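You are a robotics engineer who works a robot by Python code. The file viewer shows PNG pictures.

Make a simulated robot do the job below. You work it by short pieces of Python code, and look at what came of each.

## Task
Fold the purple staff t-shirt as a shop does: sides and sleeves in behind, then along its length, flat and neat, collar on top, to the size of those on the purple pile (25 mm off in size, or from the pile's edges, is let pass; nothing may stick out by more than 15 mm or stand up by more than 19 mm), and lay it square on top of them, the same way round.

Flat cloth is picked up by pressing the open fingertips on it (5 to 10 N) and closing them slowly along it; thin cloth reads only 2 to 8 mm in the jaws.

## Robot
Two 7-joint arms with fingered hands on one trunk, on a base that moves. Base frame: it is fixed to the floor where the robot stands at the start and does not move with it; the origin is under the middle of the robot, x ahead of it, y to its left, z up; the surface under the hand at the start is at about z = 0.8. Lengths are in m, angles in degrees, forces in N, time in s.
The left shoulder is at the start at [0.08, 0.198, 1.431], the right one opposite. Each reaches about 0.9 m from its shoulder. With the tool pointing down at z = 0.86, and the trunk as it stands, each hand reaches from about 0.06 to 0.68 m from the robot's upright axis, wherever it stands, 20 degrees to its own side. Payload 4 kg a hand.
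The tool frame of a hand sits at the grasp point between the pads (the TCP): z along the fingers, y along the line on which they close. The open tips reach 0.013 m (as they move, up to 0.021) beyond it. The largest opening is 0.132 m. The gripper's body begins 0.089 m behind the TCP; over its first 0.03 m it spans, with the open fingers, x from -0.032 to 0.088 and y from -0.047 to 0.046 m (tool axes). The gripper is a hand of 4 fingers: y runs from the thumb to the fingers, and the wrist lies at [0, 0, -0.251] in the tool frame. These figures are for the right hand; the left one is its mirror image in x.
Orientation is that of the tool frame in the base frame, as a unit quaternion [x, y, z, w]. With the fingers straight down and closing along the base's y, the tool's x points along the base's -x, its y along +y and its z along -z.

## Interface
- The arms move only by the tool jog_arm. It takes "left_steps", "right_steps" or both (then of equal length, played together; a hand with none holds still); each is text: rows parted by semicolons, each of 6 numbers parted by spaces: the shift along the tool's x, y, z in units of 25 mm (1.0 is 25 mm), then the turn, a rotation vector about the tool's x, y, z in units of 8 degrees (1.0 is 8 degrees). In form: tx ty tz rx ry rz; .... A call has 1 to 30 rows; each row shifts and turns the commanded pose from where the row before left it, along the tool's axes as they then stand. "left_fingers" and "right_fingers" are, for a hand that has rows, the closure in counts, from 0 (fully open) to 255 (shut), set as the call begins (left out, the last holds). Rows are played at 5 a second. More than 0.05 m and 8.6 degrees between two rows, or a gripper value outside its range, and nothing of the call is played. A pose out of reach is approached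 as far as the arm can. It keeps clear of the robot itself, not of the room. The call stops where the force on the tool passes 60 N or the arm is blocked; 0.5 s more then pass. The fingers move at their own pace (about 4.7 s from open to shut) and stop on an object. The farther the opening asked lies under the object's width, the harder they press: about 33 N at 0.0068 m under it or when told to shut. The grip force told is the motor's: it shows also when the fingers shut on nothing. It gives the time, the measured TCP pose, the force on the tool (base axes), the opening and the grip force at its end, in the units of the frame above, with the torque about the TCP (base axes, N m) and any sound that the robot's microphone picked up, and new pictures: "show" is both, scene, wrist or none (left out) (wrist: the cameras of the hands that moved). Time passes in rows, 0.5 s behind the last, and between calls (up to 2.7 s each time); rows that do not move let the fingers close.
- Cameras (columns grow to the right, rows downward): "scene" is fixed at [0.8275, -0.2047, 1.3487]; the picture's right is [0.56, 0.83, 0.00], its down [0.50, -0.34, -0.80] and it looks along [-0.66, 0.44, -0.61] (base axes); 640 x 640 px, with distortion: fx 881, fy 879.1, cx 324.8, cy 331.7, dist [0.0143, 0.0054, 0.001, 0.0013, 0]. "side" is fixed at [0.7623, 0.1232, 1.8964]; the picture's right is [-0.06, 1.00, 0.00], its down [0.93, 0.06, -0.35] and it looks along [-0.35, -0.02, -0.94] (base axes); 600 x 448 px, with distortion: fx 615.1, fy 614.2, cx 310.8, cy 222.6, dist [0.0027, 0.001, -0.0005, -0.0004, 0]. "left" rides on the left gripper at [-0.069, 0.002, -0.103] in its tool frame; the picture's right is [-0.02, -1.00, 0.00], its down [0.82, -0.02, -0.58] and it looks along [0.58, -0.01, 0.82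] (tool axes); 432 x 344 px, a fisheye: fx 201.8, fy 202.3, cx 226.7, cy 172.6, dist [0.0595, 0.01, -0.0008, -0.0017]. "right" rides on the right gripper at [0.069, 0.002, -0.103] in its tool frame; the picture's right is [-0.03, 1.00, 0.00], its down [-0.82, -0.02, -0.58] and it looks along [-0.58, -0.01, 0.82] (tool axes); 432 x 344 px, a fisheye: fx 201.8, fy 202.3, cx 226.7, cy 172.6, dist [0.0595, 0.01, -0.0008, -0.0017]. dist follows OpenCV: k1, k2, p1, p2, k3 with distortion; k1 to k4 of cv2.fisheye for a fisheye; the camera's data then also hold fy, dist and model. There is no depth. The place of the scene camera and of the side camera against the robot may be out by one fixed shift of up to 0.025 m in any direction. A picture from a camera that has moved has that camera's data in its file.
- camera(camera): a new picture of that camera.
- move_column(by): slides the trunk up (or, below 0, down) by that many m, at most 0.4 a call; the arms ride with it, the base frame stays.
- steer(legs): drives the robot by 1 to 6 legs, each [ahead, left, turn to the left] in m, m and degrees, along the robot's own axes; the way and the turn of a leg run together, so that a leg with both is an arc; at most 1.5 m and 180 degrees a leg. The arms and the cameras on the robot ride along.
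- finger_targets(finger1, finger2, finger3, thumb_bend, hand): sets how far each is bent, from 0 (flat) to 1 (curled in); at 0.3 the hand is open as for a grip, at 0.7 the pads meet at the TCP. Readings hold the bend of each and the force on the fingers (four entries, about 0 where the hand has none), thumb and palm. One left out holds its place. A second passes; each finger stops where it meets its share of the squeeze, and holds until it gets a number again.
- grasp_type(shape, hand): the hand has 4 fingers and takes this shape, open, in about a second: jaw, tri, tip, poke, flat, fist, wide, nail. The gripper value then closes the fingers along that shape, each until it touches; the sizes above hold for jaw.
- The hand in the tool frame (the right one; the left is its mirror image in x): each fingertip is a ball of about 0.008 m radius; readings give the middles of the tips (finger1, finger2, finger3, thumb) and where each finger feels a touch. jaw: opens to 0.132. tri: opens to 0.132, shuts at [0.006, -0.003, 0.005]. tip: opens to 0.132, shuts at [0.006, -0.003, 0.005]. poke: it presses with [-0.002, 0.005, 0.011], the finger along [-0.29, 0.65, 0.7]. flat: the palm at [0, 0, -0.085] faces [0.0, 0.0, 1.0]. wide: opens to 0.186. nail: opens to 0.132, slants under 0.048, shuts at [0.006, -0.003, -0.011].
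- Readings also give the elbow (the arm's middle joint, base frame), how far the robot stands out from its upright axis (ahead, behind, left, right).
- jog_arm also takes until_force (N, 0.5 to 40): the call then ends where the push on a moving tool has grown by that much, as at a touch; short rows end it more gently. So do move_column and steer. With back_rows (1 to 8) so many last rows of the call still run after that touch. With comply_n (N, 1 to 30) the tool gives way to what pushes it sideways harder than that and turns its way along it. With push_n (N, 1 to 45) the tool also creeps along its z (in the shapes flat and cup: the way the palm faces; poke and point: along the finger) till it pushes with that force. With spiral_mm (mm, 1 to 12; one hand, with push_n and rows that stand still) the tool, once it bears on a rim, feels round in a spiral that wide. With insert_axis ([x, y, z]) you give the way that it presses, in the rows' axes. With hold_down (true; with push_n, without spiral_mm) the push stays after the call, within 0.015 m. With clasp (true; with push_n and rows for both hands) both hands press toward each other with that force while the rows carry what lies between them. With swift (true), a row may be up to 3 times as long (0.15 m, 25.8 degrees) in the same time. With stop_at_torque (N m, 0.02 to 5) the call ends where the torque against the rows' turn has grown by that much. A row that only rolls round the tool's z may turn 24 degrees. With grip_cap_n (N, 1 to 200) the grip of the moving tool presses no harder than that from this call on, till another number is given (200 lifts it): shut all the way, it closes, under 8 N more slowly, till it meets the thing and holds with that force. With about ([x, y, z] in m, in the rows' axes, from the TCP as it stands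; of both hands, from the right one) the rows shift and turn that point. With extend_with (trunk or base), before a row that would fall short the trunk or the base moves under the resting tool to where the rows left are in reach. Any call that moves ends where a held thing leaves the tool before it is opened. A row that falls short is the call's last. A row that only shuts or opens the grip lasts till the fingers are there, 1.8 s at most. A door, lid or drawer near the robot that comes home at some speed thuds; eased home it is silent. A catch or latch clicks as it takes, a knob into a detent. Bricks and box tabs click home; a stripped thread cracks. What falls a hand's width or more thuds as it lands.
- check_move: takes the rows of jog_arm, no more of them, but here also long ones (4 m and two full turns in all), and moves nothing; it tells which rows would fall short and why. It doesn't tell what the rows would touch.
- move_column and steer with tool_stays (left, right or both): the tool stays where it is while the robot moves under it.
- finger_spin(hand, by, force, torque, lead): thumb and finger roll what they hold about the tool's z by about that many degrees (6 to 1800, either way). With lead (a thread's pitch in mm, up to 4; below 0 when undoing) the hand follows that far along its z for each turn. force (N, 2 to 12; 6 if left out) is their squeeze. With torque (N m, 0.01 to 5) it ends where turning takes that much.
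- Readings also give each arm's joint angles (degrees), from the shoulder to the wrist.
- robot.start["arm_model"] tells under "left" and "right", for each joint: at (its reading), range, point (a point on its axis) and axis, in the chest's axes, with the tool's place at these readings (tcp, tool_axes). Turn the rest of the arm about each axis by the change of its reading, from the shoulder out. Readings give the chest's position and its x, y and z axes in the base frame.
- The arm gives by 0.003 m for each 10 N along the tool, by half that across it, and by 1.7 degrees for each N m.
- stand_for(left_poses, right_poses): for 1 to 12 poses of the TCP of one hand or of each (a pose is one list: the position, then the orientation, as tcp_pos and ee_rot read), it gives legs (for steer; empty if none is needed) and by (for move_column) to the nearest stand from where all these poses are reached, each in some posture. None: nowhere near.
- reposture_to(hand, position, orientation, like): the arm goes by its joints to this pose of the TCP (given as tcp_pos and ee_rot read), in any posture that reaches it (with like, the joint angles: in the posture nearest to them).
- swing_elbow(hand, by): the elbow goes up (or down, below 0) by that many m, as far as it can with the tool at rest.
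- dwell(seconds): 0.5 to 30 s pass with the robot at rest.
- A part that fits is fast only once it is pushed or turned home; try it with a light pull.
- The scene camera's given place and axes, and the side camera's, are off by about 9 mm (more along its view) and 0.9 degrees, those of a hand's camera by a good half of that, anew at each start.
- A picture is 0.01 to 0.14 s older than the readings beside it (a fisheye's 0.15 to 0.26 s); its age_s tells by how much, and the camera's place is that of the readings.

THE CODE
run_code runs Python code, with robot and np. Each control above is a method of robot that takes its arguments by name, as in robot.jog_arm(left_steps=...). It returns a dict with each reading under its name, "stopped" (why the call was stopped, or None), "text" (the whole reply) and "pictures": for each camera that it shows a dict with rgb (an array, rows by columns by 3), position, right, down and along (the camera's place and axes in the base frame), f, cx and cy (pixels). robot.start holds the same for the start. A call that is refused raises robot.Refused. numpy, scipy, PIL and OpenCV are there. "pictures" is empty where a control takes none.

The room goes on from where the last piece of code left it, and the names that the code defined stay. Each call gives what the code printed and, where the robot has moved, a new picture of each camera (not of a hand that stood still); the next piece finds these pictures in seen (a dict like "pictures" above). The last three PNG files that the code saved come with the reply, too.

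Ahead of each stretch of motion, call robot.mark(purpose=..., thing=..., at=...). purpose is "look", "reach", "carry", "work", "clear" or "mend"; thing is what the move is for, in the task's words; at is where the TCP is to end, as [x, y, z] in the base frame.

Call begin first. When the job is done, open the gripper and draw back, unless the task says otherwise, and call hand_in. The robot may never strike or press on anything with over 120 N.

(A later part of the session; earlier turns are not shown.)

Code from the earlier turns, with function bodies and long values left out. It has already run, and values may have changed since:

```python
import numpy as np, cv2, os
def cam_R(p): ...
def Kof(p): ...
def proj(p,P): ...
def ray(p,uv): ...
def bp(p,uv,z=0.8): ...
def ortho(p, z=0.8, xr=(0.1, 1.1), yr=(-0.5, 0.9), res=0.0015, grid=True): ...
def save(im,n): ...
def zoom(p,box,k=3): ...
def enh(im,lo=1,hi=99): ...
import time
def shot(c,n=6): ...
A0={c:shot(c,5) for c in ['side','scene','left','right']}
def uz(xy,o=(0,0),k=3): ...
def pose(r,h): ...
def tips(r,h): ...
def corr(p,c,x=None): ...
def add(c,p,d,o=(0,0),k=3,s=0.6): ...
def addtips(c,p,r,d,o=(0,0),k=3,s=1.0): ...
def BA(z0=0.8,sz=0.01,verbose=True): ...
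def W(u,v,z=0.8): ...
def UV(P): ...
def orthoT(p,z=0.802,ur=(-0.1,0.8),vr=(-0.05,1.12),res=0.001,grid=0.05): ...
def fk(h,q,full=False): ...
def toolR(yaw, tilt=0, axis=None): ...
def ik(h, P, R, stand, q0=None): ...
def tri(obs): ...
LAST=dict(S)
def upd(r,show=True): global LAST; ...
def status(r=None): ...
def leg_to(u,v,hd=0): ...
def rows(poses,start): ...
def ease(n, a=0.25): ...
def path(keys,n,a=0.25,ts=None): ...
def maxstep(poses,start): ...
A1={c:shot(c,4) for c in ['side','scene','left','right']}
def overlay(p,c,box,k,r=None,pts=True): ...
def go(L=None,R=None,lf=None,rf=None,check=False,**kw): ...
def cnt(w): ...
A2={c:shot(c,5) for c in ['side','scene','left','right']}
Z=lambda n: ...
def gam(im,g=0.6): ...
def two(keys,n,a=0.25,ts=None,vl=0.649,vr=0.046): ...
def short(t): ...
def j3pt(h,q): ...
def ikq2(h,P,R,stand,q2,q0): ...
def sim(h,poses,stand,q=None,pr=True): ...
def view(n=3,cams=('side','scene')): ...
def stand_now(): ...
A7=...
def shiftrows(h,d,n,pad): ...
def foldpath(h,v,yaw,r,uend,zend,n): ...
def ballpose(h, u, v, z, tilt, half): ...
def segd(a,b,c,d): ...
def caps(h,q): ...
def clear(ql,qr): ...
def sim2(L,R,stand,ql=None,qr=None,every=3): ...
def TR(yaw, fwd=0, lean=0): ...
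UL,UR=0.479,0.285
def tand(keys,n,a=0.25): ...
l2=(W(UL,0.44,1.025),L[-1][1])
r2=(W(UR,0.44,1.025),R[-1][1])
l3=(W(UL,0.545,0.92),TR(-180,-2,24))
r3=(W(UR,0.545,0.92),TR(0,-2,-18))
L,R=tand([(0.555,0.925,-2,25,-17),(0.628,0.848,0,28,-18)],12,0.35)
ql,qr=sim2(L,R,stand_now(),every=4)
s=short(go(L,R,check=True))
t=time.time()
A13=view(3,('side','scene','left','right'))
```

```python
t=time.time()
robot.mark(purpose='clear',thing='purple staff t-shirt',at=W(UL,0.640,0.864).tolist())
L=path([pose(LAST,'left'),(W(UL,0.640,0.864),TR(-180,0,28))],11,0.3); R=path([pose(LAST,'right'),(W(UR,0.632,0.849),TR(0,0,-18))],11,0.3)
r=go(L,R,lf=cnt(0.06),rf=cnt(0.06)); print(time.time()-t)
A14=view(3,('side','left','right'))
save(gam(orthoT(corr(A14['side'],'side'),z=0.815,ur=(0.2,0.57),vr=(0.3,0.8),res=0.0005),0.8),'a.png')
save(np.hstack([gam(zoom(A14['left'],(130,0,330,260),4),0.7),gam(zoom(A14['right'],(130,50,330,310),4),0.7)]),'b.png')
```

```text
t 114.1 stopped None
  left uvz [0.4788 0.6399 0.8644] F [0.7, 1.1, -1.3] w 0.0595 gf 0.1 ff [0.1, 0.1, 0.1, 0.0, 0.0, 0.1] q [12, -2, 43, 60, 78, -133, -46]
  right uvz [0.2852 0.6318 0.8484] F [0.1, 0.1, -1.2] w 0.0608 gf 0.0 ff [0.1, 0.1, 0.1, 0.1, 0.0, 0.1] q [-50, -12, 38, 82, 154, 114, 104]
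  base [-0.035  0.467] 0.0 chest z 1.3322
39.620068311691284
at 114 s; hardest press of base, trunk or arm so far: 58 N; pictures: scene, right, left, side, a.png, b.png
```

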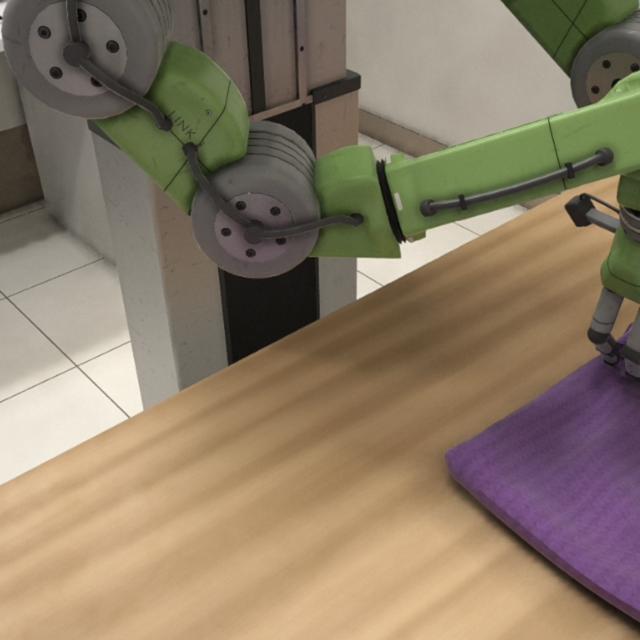

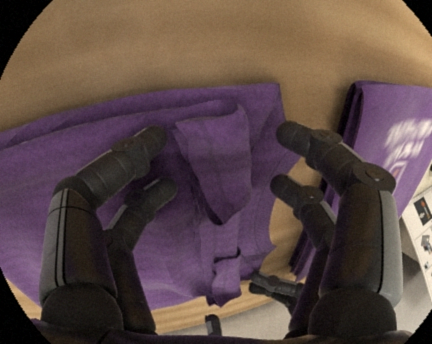

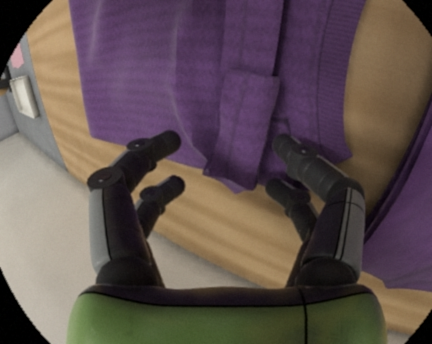

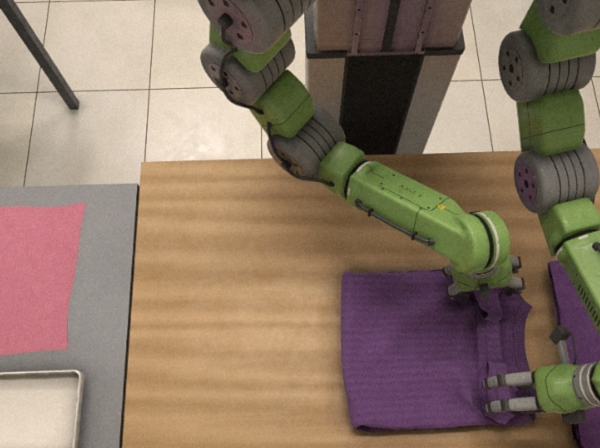

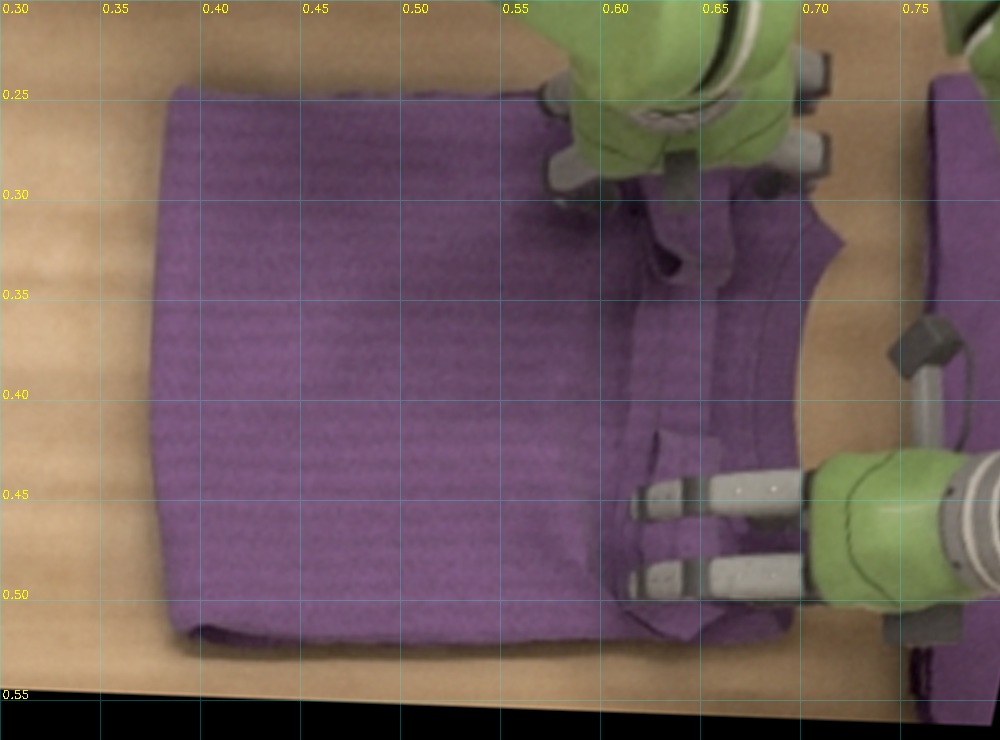

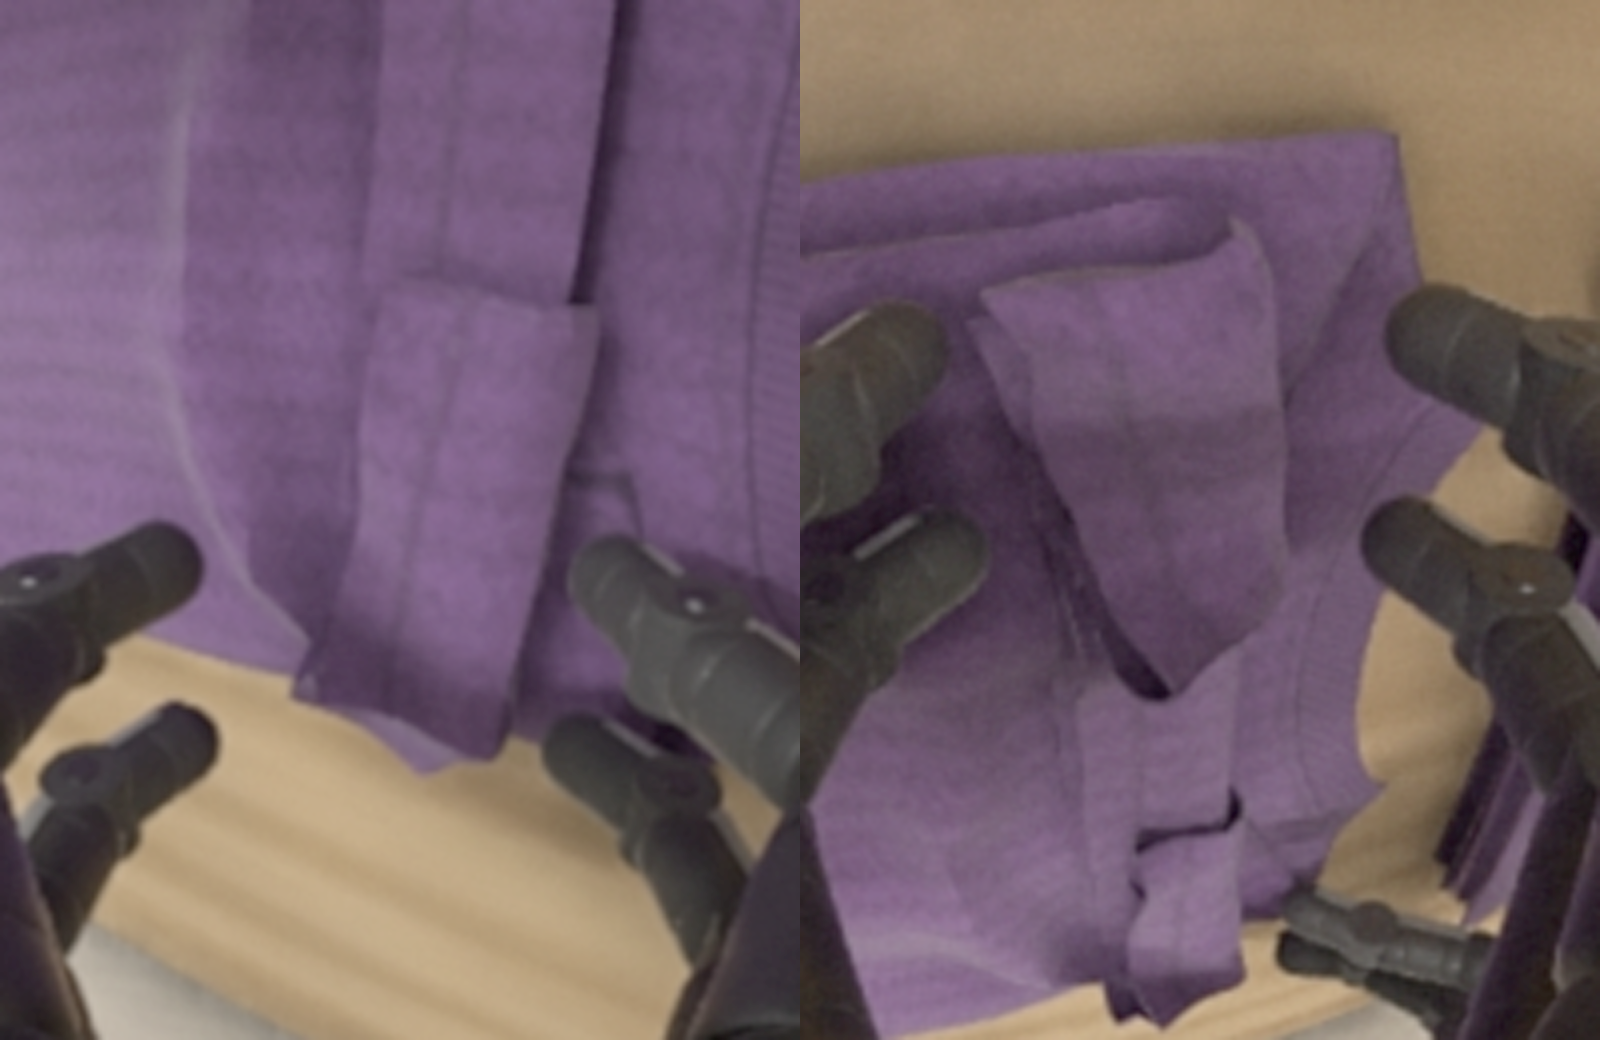

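```python
P=tri([(corr(A0['scene'],'scene'),(536,8)),(corr(A0['left'],'left'),uz((146,832))),(corr(A1['left'],'left'),uz((75,755)))]); print('green board corner',UV(P).round(2))
print('left wall',UV(bp(corr(A0['scene'],'scene'),[(450,172),(520,205)],0)).round(2))
L=path([pose(LAST,'left'),(W(0.481,0.628,0.880),TR(-180,0,28))],3,0.4); R=path([pose(LAST,'right'),(W(0.283,0.625,0.864),TR(0,0,-12))],3,0.4)
ql,qr=sim2(L,R,stand_now(),every=5)
for bv in(0.57,0.68,0.785): ql,qr=sim2([L[-1]],[R[-1]],(-0.035,bv,0,1.332),ql,qr)
print('sweep start'); ql,qr=sim2([(W(0.478,0.628,0.835),TR(-180,0,0))],[(W(0.287,0.628,0.84),TR(0,0,-12))],(-0.035,0.785,0,1.332),ql,qr)
print('sweep end'); ql,qr=sim2([(W(0.478,0.72,0.84),TR(-180,0,-5))],[(W(0.287,0.72,0.845),TR(0,0,-18))],(-0.035,0.785,0,1.332),ql,qr)
print('pinch'); ql,qr=sim2([(W(0.483,0.655,0.825),TR(-180,0,0))],[(W(0.281,0.655,0.825),TR(0,0,0))],(-0.035,0.785,0,1.332),ql,qr)
save(np.hstack([zoom(A7['left'],(216,0,432,344),3),zoom(A2['left'],(216,0,432,344),3)]),'a.png')
```

```text
green board corner [-0.48  1.43  0.83]
left wall [[-1.19  2.04  0.  ]
 [-0.89  2.03  0.  ]]
   0 [12, -1, 43, 59, 78, -134, -46] 0 [-50, -11, 38, 81, 151, 117, 103] 0 (0.045, 'fore', 'wrist') [ 0.06 -0.22] [0.08 0.2 ]
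   2 [11, -1, 45, 59, 79, -135, -43] 0 [-52, -11, 42, 78, 144, 124, 100] 0 (0.03, 'fore', 'wrist') [ 0.06 -0.22] [0.08 0.2 ]
   worst 0.03
   0 [-3, -2, 44, 62, 73, -126, -37] 0 [-40, -27, 47, 91, 143, 129, 87] 0 (0.077, 'cam', 'wrist') [ 0.02 -0.25] [0.07 0.2 ]
   worst 0.077
   0 [-17, 3, 41, 59, 65, -115, -31] 0 [-21, -41, 51, 99, 144, 131, 66] 0 (0.077, 'cam', 'wrist') [-0.02 -0.24] [0.09 0.19]
   worst 0.077
   0 [-28, 14, 34, 52, 57, -104, -28] 0 [3, -48, 57, 97, 142, 135, 40] 0 (0.077, 'cam', 'wrist') [-0.05 -0.19] [0.11 0.18]
   worst 0.077
sweep start
   0 [-39, 36, 20, 33, 34, -108, -16] 0 [3, -45, 53, 95, 145, 130, 43] 0 (0.052, 'cam', 'wrist') [-0.04 -0.19] [0.15 0.14]
   worst 0.052
sweep end
   0 [-33, 20, 31, 44, 37, -121, -16] 0 [-13, -41, 48, 97, 155, 124, 63] 0 (0.053, 'cam', 'wrist') [-0.03 -0.22] [0.13 0.17]
   worst 0.053
pinch
   0 [-37, 31, 21, 36, 35, -109, -19] 0 [-16, -45, 52, 94, 135, 127, 61] 0 (0.028, 'fore', 'wrist') [-0.03 -0.23] [0.15 0.15]
   worst 0.028
at 114 s; hardest press of base, trunk or arm so far: 58 N; pictures: a.png
```

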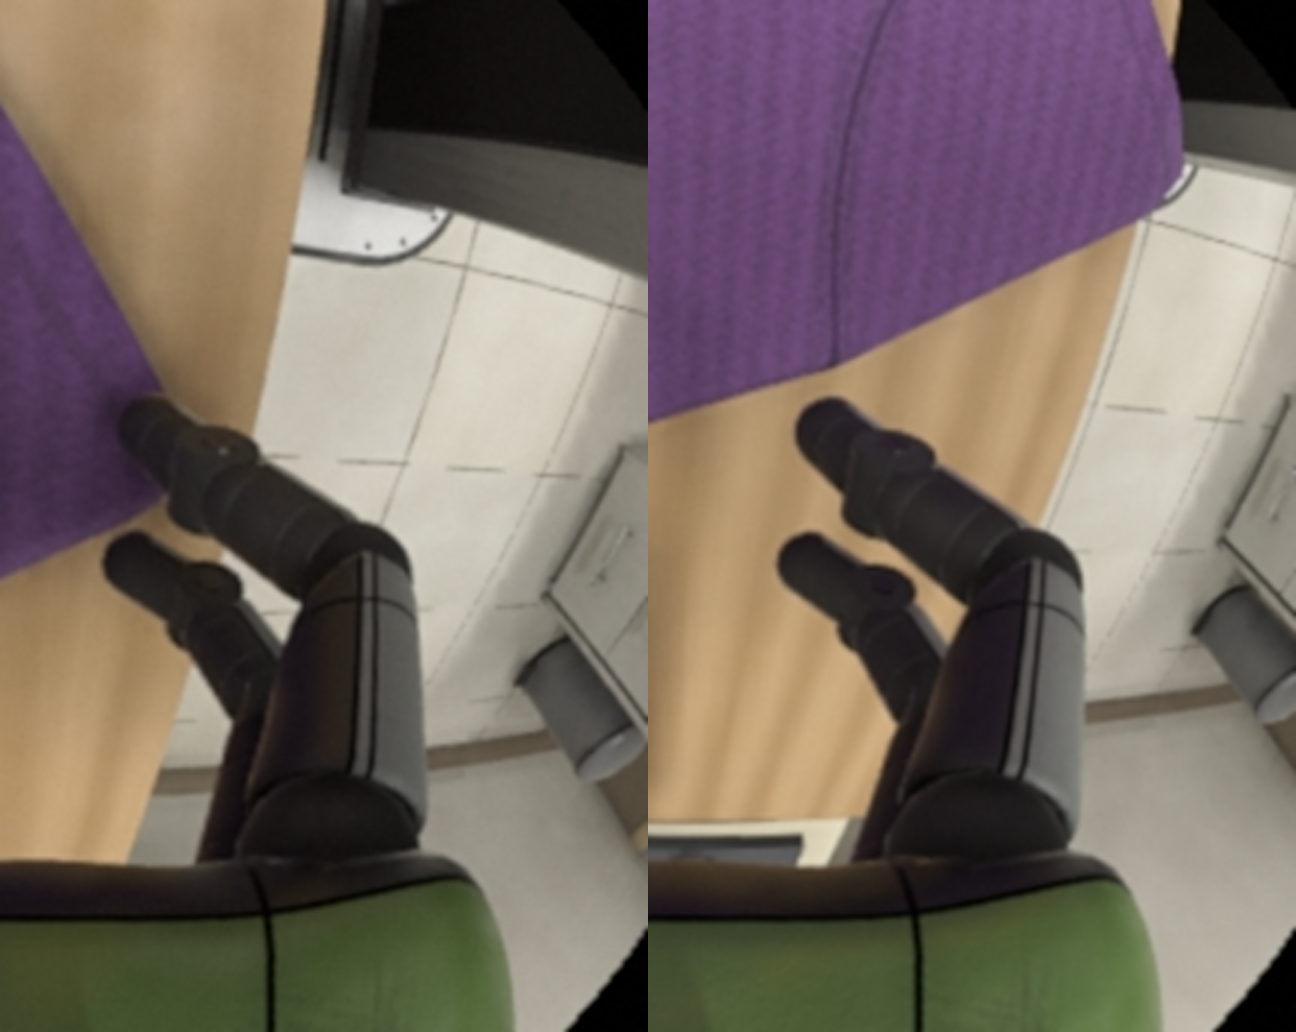

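```python
t=time.time()
robot.mark(purpose='reach',thing='purple staff t-shirt',at=W(0.478,0.628,0.835).tolist())
r=go(L,R)
r=upd(robot.steer(legs=[leg_to(-0.035,0.777)],tool_stays='both')); print(clear(LAST['left_joint angles'],LAST['right_joint angles']),j3pt('right',LAST['right_joint angles']),time.time()-t)
A15=view(3,('side','left','right'))
save(gam(orthoT(corr(A15['side'],'side'),z=0.82,ur=(0.2,0.57),vr=(0.3,0.8),res=0.0005),0.8),'a.png')
```

```text
t 115.2 stopped None
  left uvz [0.4809 0.6279 0.8796] F [0.1, 1.5, 0.2] w 0.0597 gf 0.0 ff [0.1, 0.0, 0.0, 0.0, 0.0, 0.0] q [10, -2, 46, 59, 80, -136, -42]
  right uvz [0.2829 0.625  0.8645] F [0.1, 2.4, -0.5] w 0.0607 gf 0.1 ff [0.1, 0.0, 0.0, 0.1, 0.0, 0.0] q [-52, -12, 42, 79, 144, 125, 100]
  base [-0.035  0.467] 0.0 chest z 1.3322
t 122.1 stopped None
  left uvz [0.4807 0.6271 0.8794] F [0.4, 2.4, -2.0] w 0.0597 gf 0.1 ff [0.0, 0.1, 0.1, 0.0, 0.1, 0.1] q [-28, 13, 34, 54, 58, -106, -27]
  right uvz [0.2825 0.6244 0.8642] F [0.2, 3.1, 0.1] w 0.0607 gf 0.1 ff [0.0, 0.0, 0.1, 0.1, 0.1, 0.0] q [2, -49, 57, 98, 142, 136, 40]
  base [-0.036  0.781] -0.2 chest z 1.331
(0.077, 'cam', 'wrist') [-0.04694192 -0.19283069 -0.11105812] 11.534488916397095
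at 122 s; hardest press of base, trunk or arm so far: 58 N; pictures: scene, right, left, side, a.png
```

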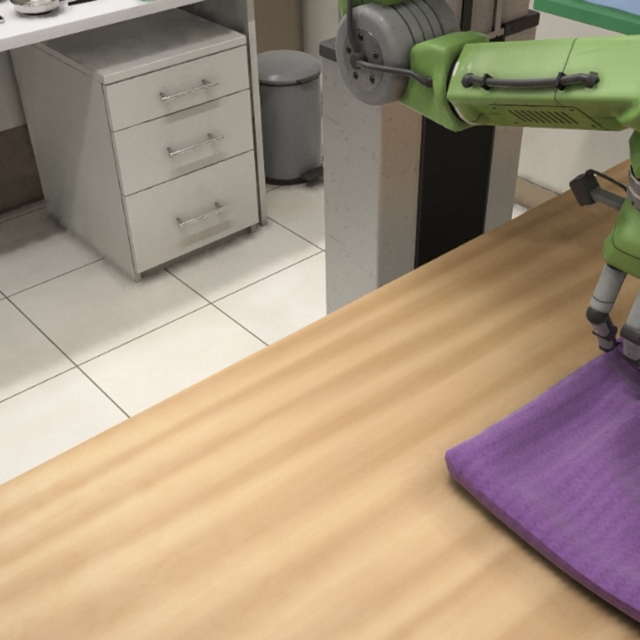

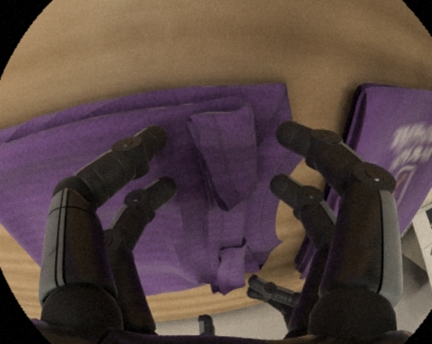

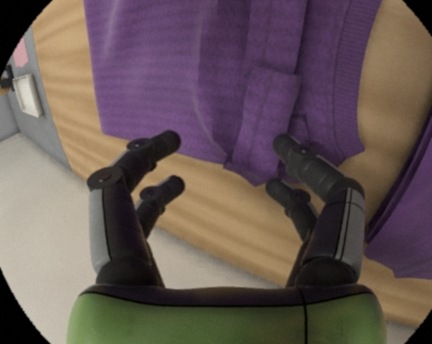

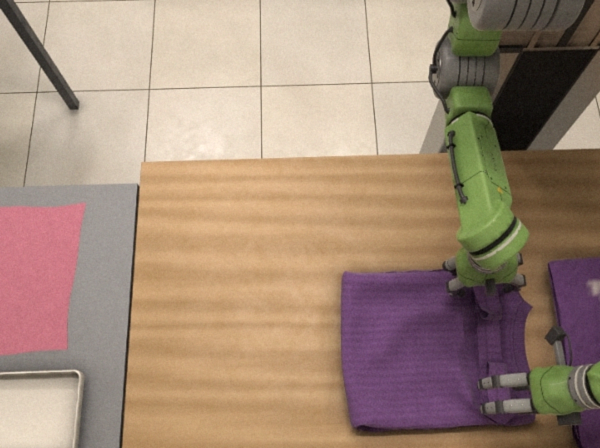

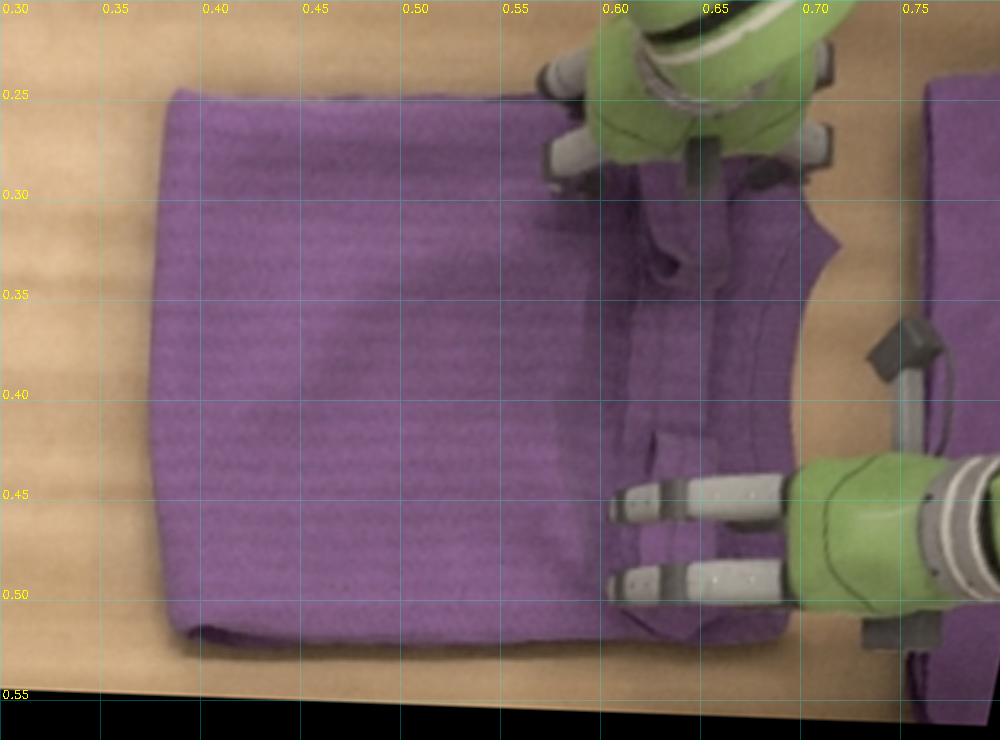

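```python
def sidepx(A,u,v,z): q=corr(A['side'],'side'); return q,proj(q,W(u,v,z))[0]
l14,r14,l15,r15=[corr(A[c],c) for A,c in[(A14,'left'),(A14,'right'),(A15,'left'),(A15,'right')]]
print('left flap corner',UV(tri([sidepx(A15,0.415,0.627,0.82),(l14,uz((382,278),(130,0),4))])).round(3))
print('left flap fold',UV(tri([sidepx(A15,0.419,0.658,0.82),(l14,uz((598,305),(130,0),4))])).round(3))
print('right flap inner',UV(tri([sidepx(A15,0.34,0.637,0.82),(r14,uz((1170-800,700),(130,50),4))])).round(3))
ims=[]
for z in(0.815,0.825):
    ims.append(np.vstack([gam(orthoT(r15,z=z,ur=(0.22,0.38),vr=(0.55,0.76),res=0.0003),0.7),gam(orthoT(l15,z=z,ur=(0.38,0.54),vr=(0.55,0.76),res=0.0003),0.7)]))
save(np.hstack(ims),'a.png')
```

```text
left flap corner [0.418 0.623 0.834]
left flap fold [0.42  0.658 0.821]
right flap inner [0.344 0.631 0.841]
at 122 s; hardest press of base, trunk or arm so far: 58 N; pictures: a.png
```

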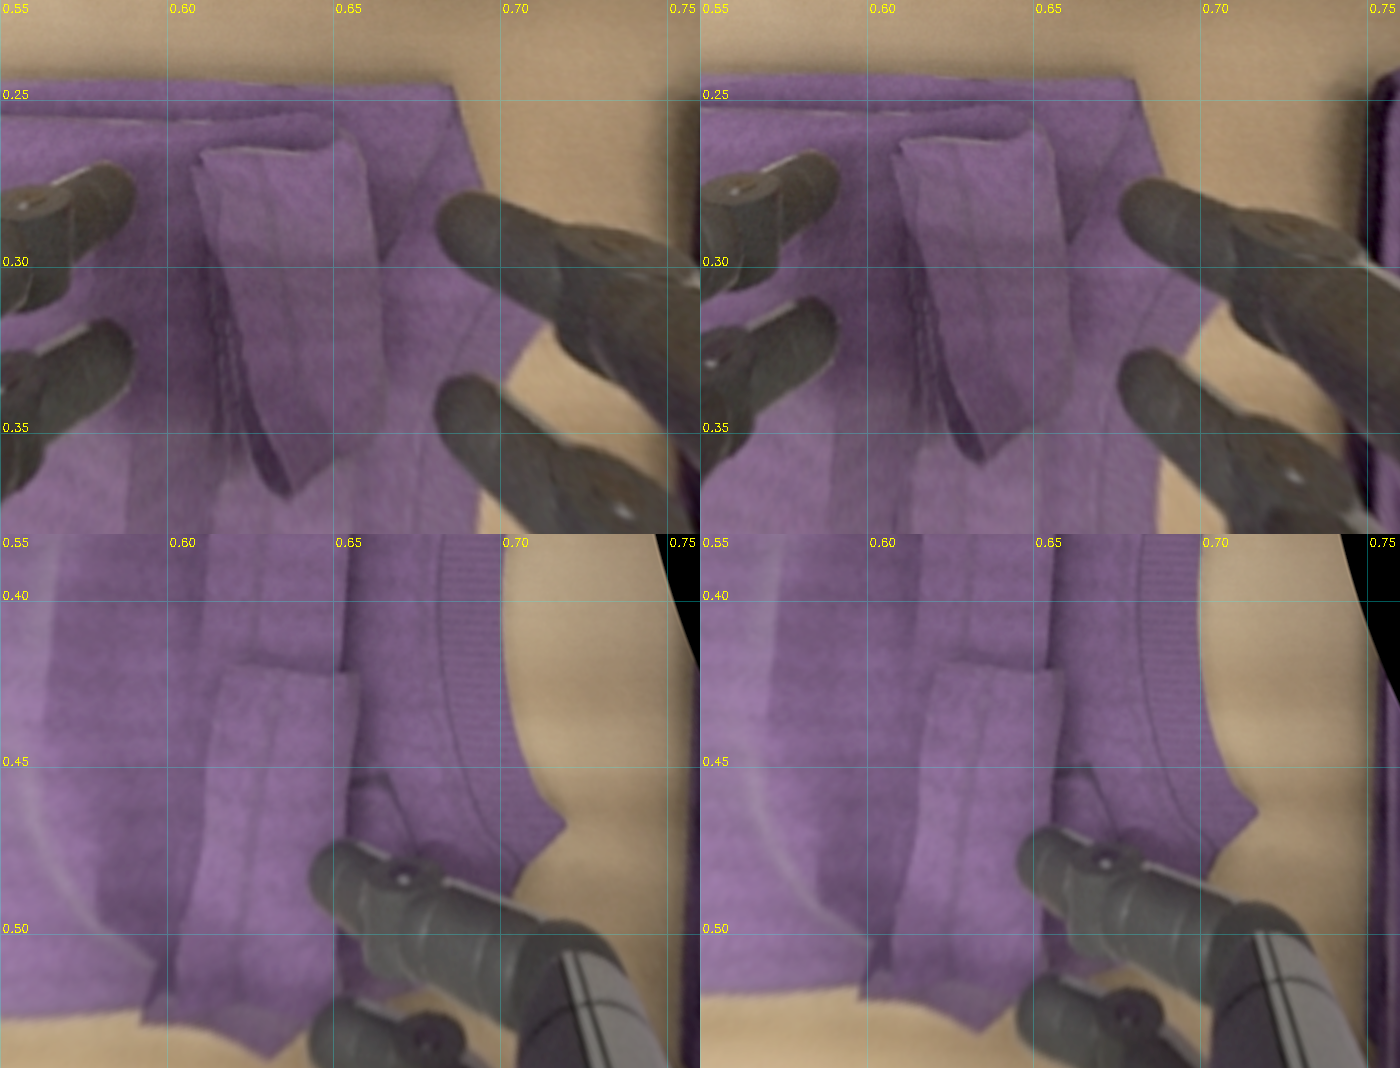

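```python
t=time.time()
def tb(h,u,v,z,lean,half=0.038):
    R_=TR(-180 if h=='left' else 0,0,lean); y=half if h=='left' else -half
    return (W(u,v,z)-R_.apply([0,y,0.005]),R_)
def sweep(h,u,l0):
    ks=[pose(LAST,h),tb(h,u,0.590,0.846,l0),tb(h,u,0.597,0.826,-8 if h=='left' else -11),tb(h,u,0.63,0.8275,-14),tb(h,u,0.67,0.828,-20),tb(h,u,0.703,0.830,-21),tb(h,u,0.706,0.856,-16)]
    return path(ks,22,0.1,ts=np.array([0,0.2,0.33,0.5,0.68,0.85,1]))
L=sweep('left',0.479,0); R=sweep('right',0.288,-11)
print(maxstep(L,pose(LAST,'left')))
print('lead ball',np.round([UV(p+R_.apply([0,-0.038,0.005]))[1:] for p,R_ in L[::2]],3).tolist())
sim2(L,R,stand_now(),every=7); s=short(go(L,R,check=True)); print(s); assert s.startswith('every')
robot.mark(purpose='work',thing='purple staff t-shirt',at=L[-1][0].tolist())
r=go(L,R); print(time.time()-t)
A16=view(3,('side','left','right'))
save(gam(orthoT(corr(A16['side'],'side'),z=0.815,ur=(0.2,0.57),vr=(0.3,0.8),res=0.0005),0.8),'a.png')
save(np.hstack([gam(zoom(A16['left'],(60,0,260,260),4),0.7),gam(zoom(A16['right'],(60,50,260,310),4),0.7)]),'b.png')
```

```text
(np.float64(0.011522062841375223), np.float64(6.865960388187931))
lead ball [[0.659, 0.856], [0.663, 0.85], [0.666, 0.845], [0.67, 0.837], [0.683, 0.84], [0.704, 0.846], [0.724, 0.85], [0.745, 0.854], [0.767, 0.856], [0.776, 0.859], [0.779, 0.873]]
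   0 [-29, 15, 33, 51, 56, -106, -26] 0 [3, -48, 57, 97, 142, 136, 40] 0 (0.075, 'cam', 'wrist') [-0.04 -0.19] [0.12 0.18]
   7 [-41, 44, 14, 26, 29, -109, -13] 0 [-1, -44, 52, 96, 145, 129, 47] 0 (0.043, 'fore', 'wrist') [-0.04 -0.2 ] [0.17 0.12]
   14 [-39, 36, 22, 28, 27, -123, -9] 0 [-9, -41, 47, 98, 156, 125, 59] 0 (0.029, 'fore', 'wrist') [-0.03 -0.22] [0.16 0.13]
   21 [-35, 22, 36, 37, 35, -132, -9] 0 [-20, -40, 51, 98, 148, 130, 67] 0 (0.013, 'fore', 'wrist') [-0.02 -0.23] [0.13 0.16]
   worst 0.013
every row is in reach
t 127.6 stopped None
  left uvz [0.4783 0.7429 0.8708] F [-0.3, -1.2, -0.1] w 0.0597 gf 0.1 ff [0.0, 0.1, 0.1, 0.1, 0.0, 0.0] q [-35, 19, 41, 36, 34, -132, -9]
  right uvz [0.2879 0.7429 0.8717] F [0.2, 0.6, -1.4] w 0.0608 gf 0.1 ff [0.1, 0.0, 0.0, 0.0, 0.1, 0.1] q [-21, -39, 50, 100, 148, 131, 68]
  base [-0.036  0.781] -0.2 chest z 1.331
41.08354115486145
at 128 s; hardest press of base, trunk or arm so far: 58 N; pictures: scene, right, left, side, a.png, b.png
```

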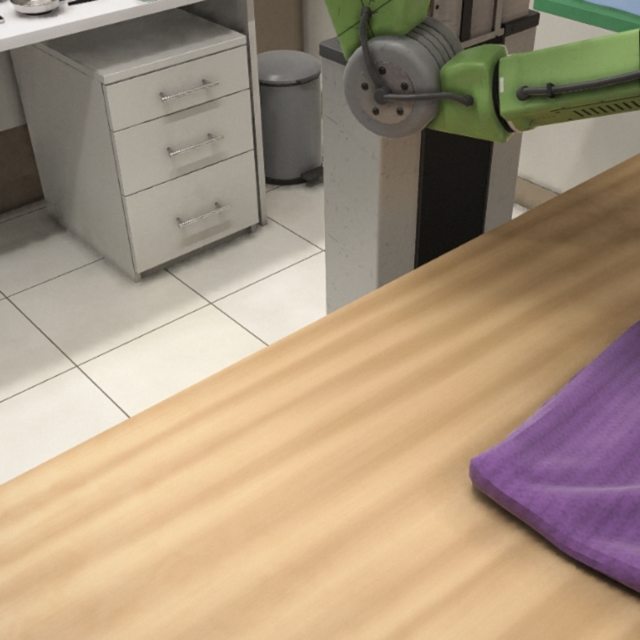

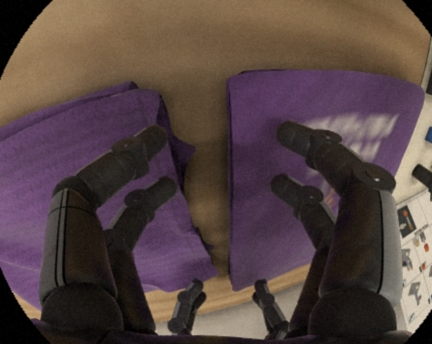

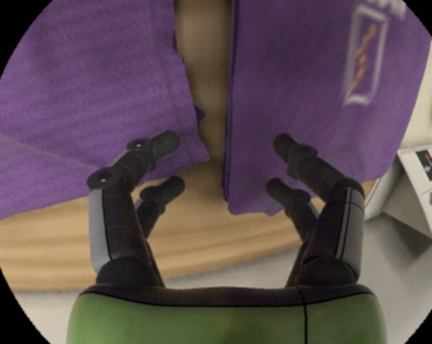

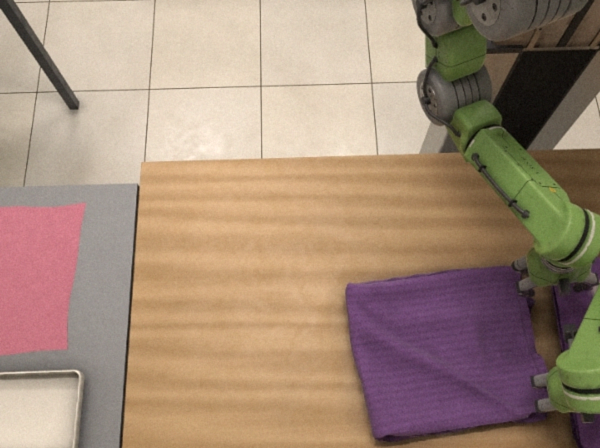

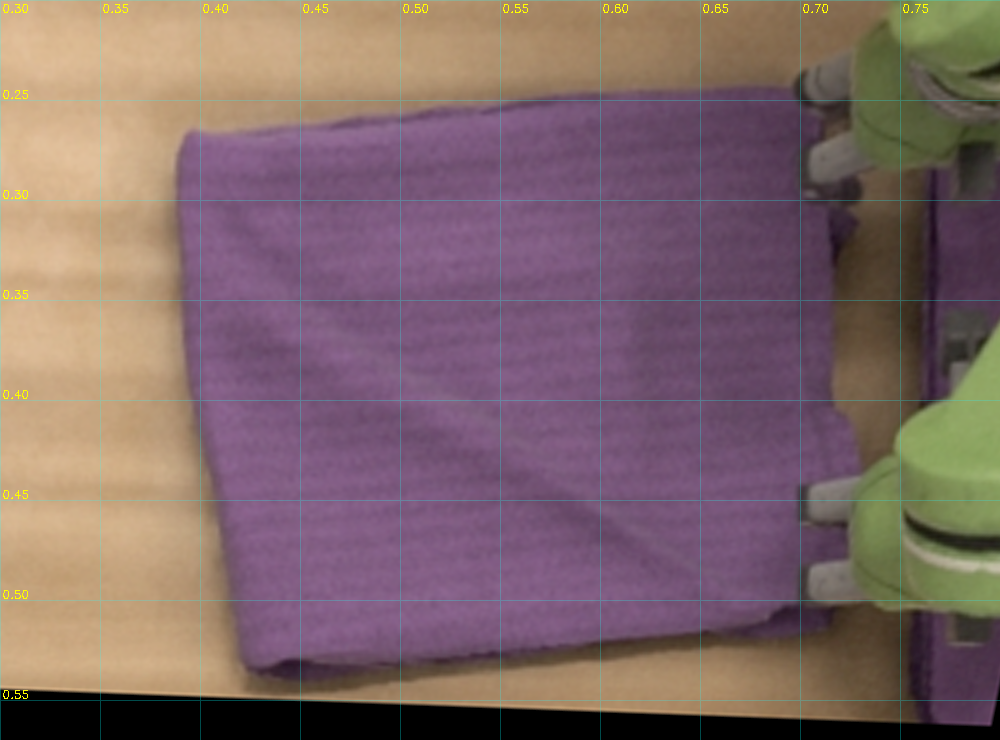

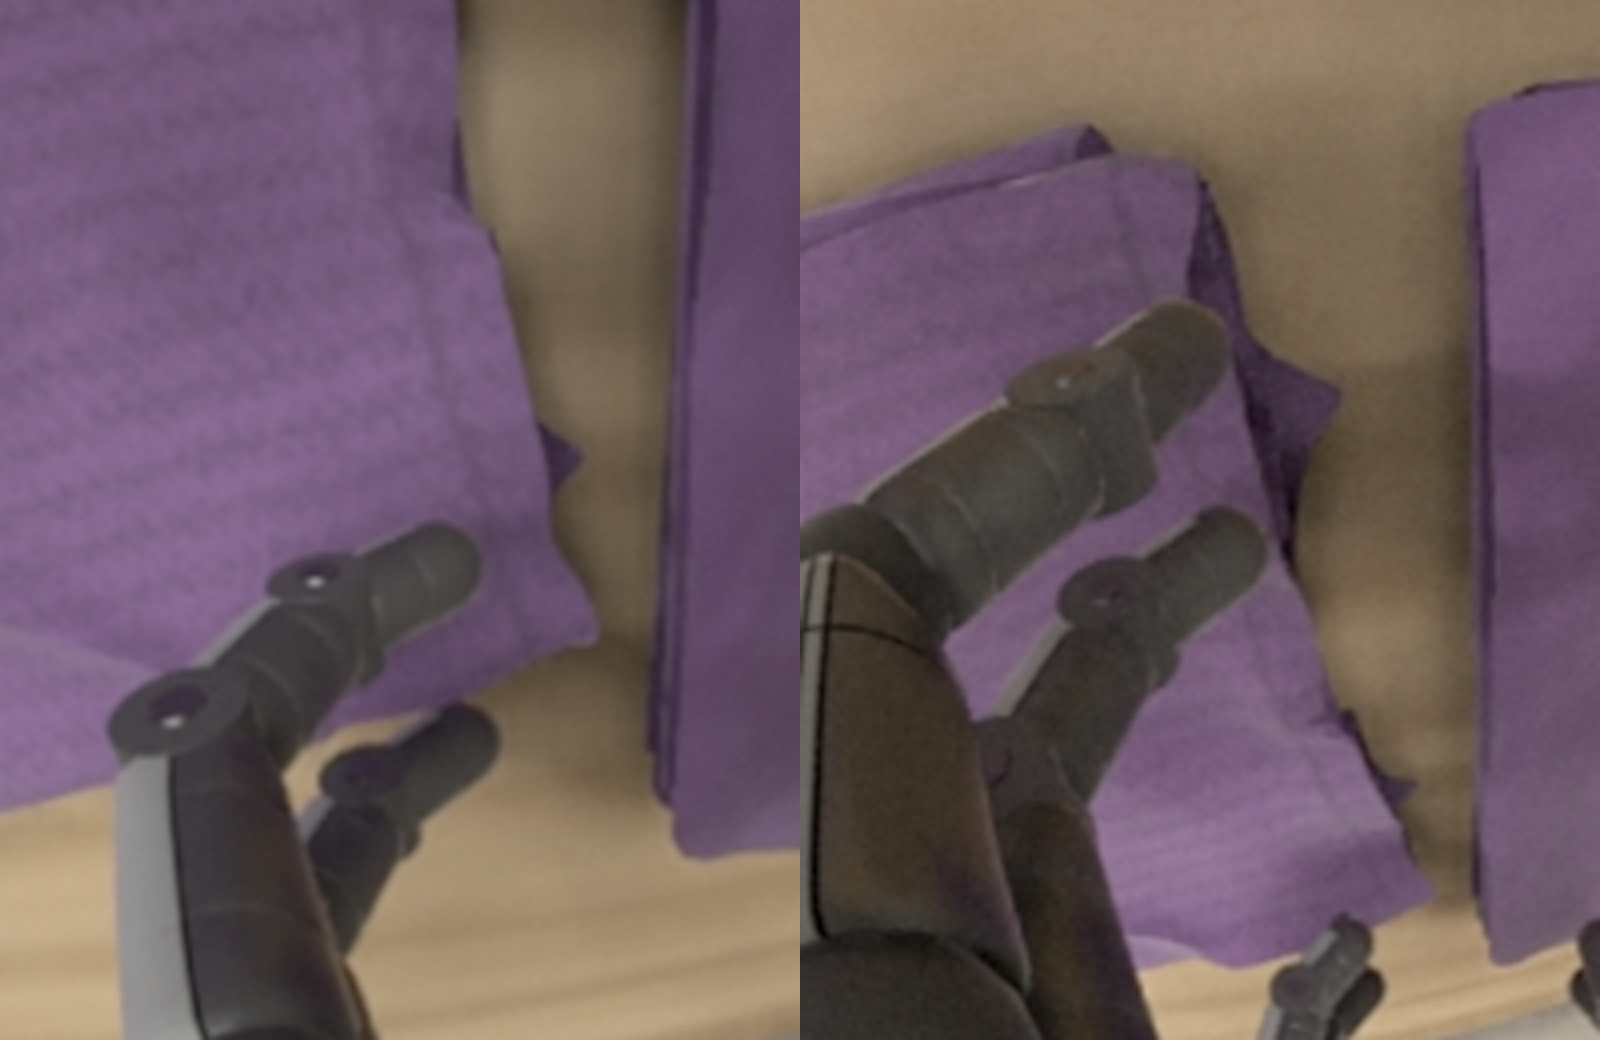

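```python
l16,r16,s16=[corr(A16[c],c) for c in('left','right','side')]
ur,vr=(0.21,0.56),(0.58,0.79)
save(np.hstack([gam(orthoT(r16,z=0.805,ur=ur,vr=vr,res=0.00035),0.7),gam(orthoT(l16,z=0.805,ur=ur,vr=vr,res=0.00035),0.7)]),'a.png')
def T2(a,b): return UV(tri([(l16,uz(a,(60,0),4)),(r16,uz((b[0]-800,b[1]),(60,50),4))])).round(4)
print('far hem corner',T2((598,638),(1436,892)),'far collar tip',T2((584,458),(1416,786)))
print('near collar tip',UV(bp(r16,uz((1342-800,398),(60,50),4),0.803)).round(4),'near shoulder',UV(bp(r16,uz((1088-800,125),(60,50),4),0.807)).round(4),'near hem',UV(bp(r16,uz((1195-800,168),(60,50),4),0.815)).round(4))
save(gam(zoom(A16['side'],(335,255,565,448),6),0.75),'b.png')
```

```text
far hem corner [0.4954 0.7412 0.8268] far collar tip [0.462  0.7429 0.8023]
near collar tip [[0.3093 0.7347 0.803 ]] near shoulder [[0.2414 0.6927 0.807 ]] near hem [[0.2514 0.7117 0.815 ]]
at 128 s; hardest press of base, trunk or arm so far: 58 N; pictures: a.png, b.png
```

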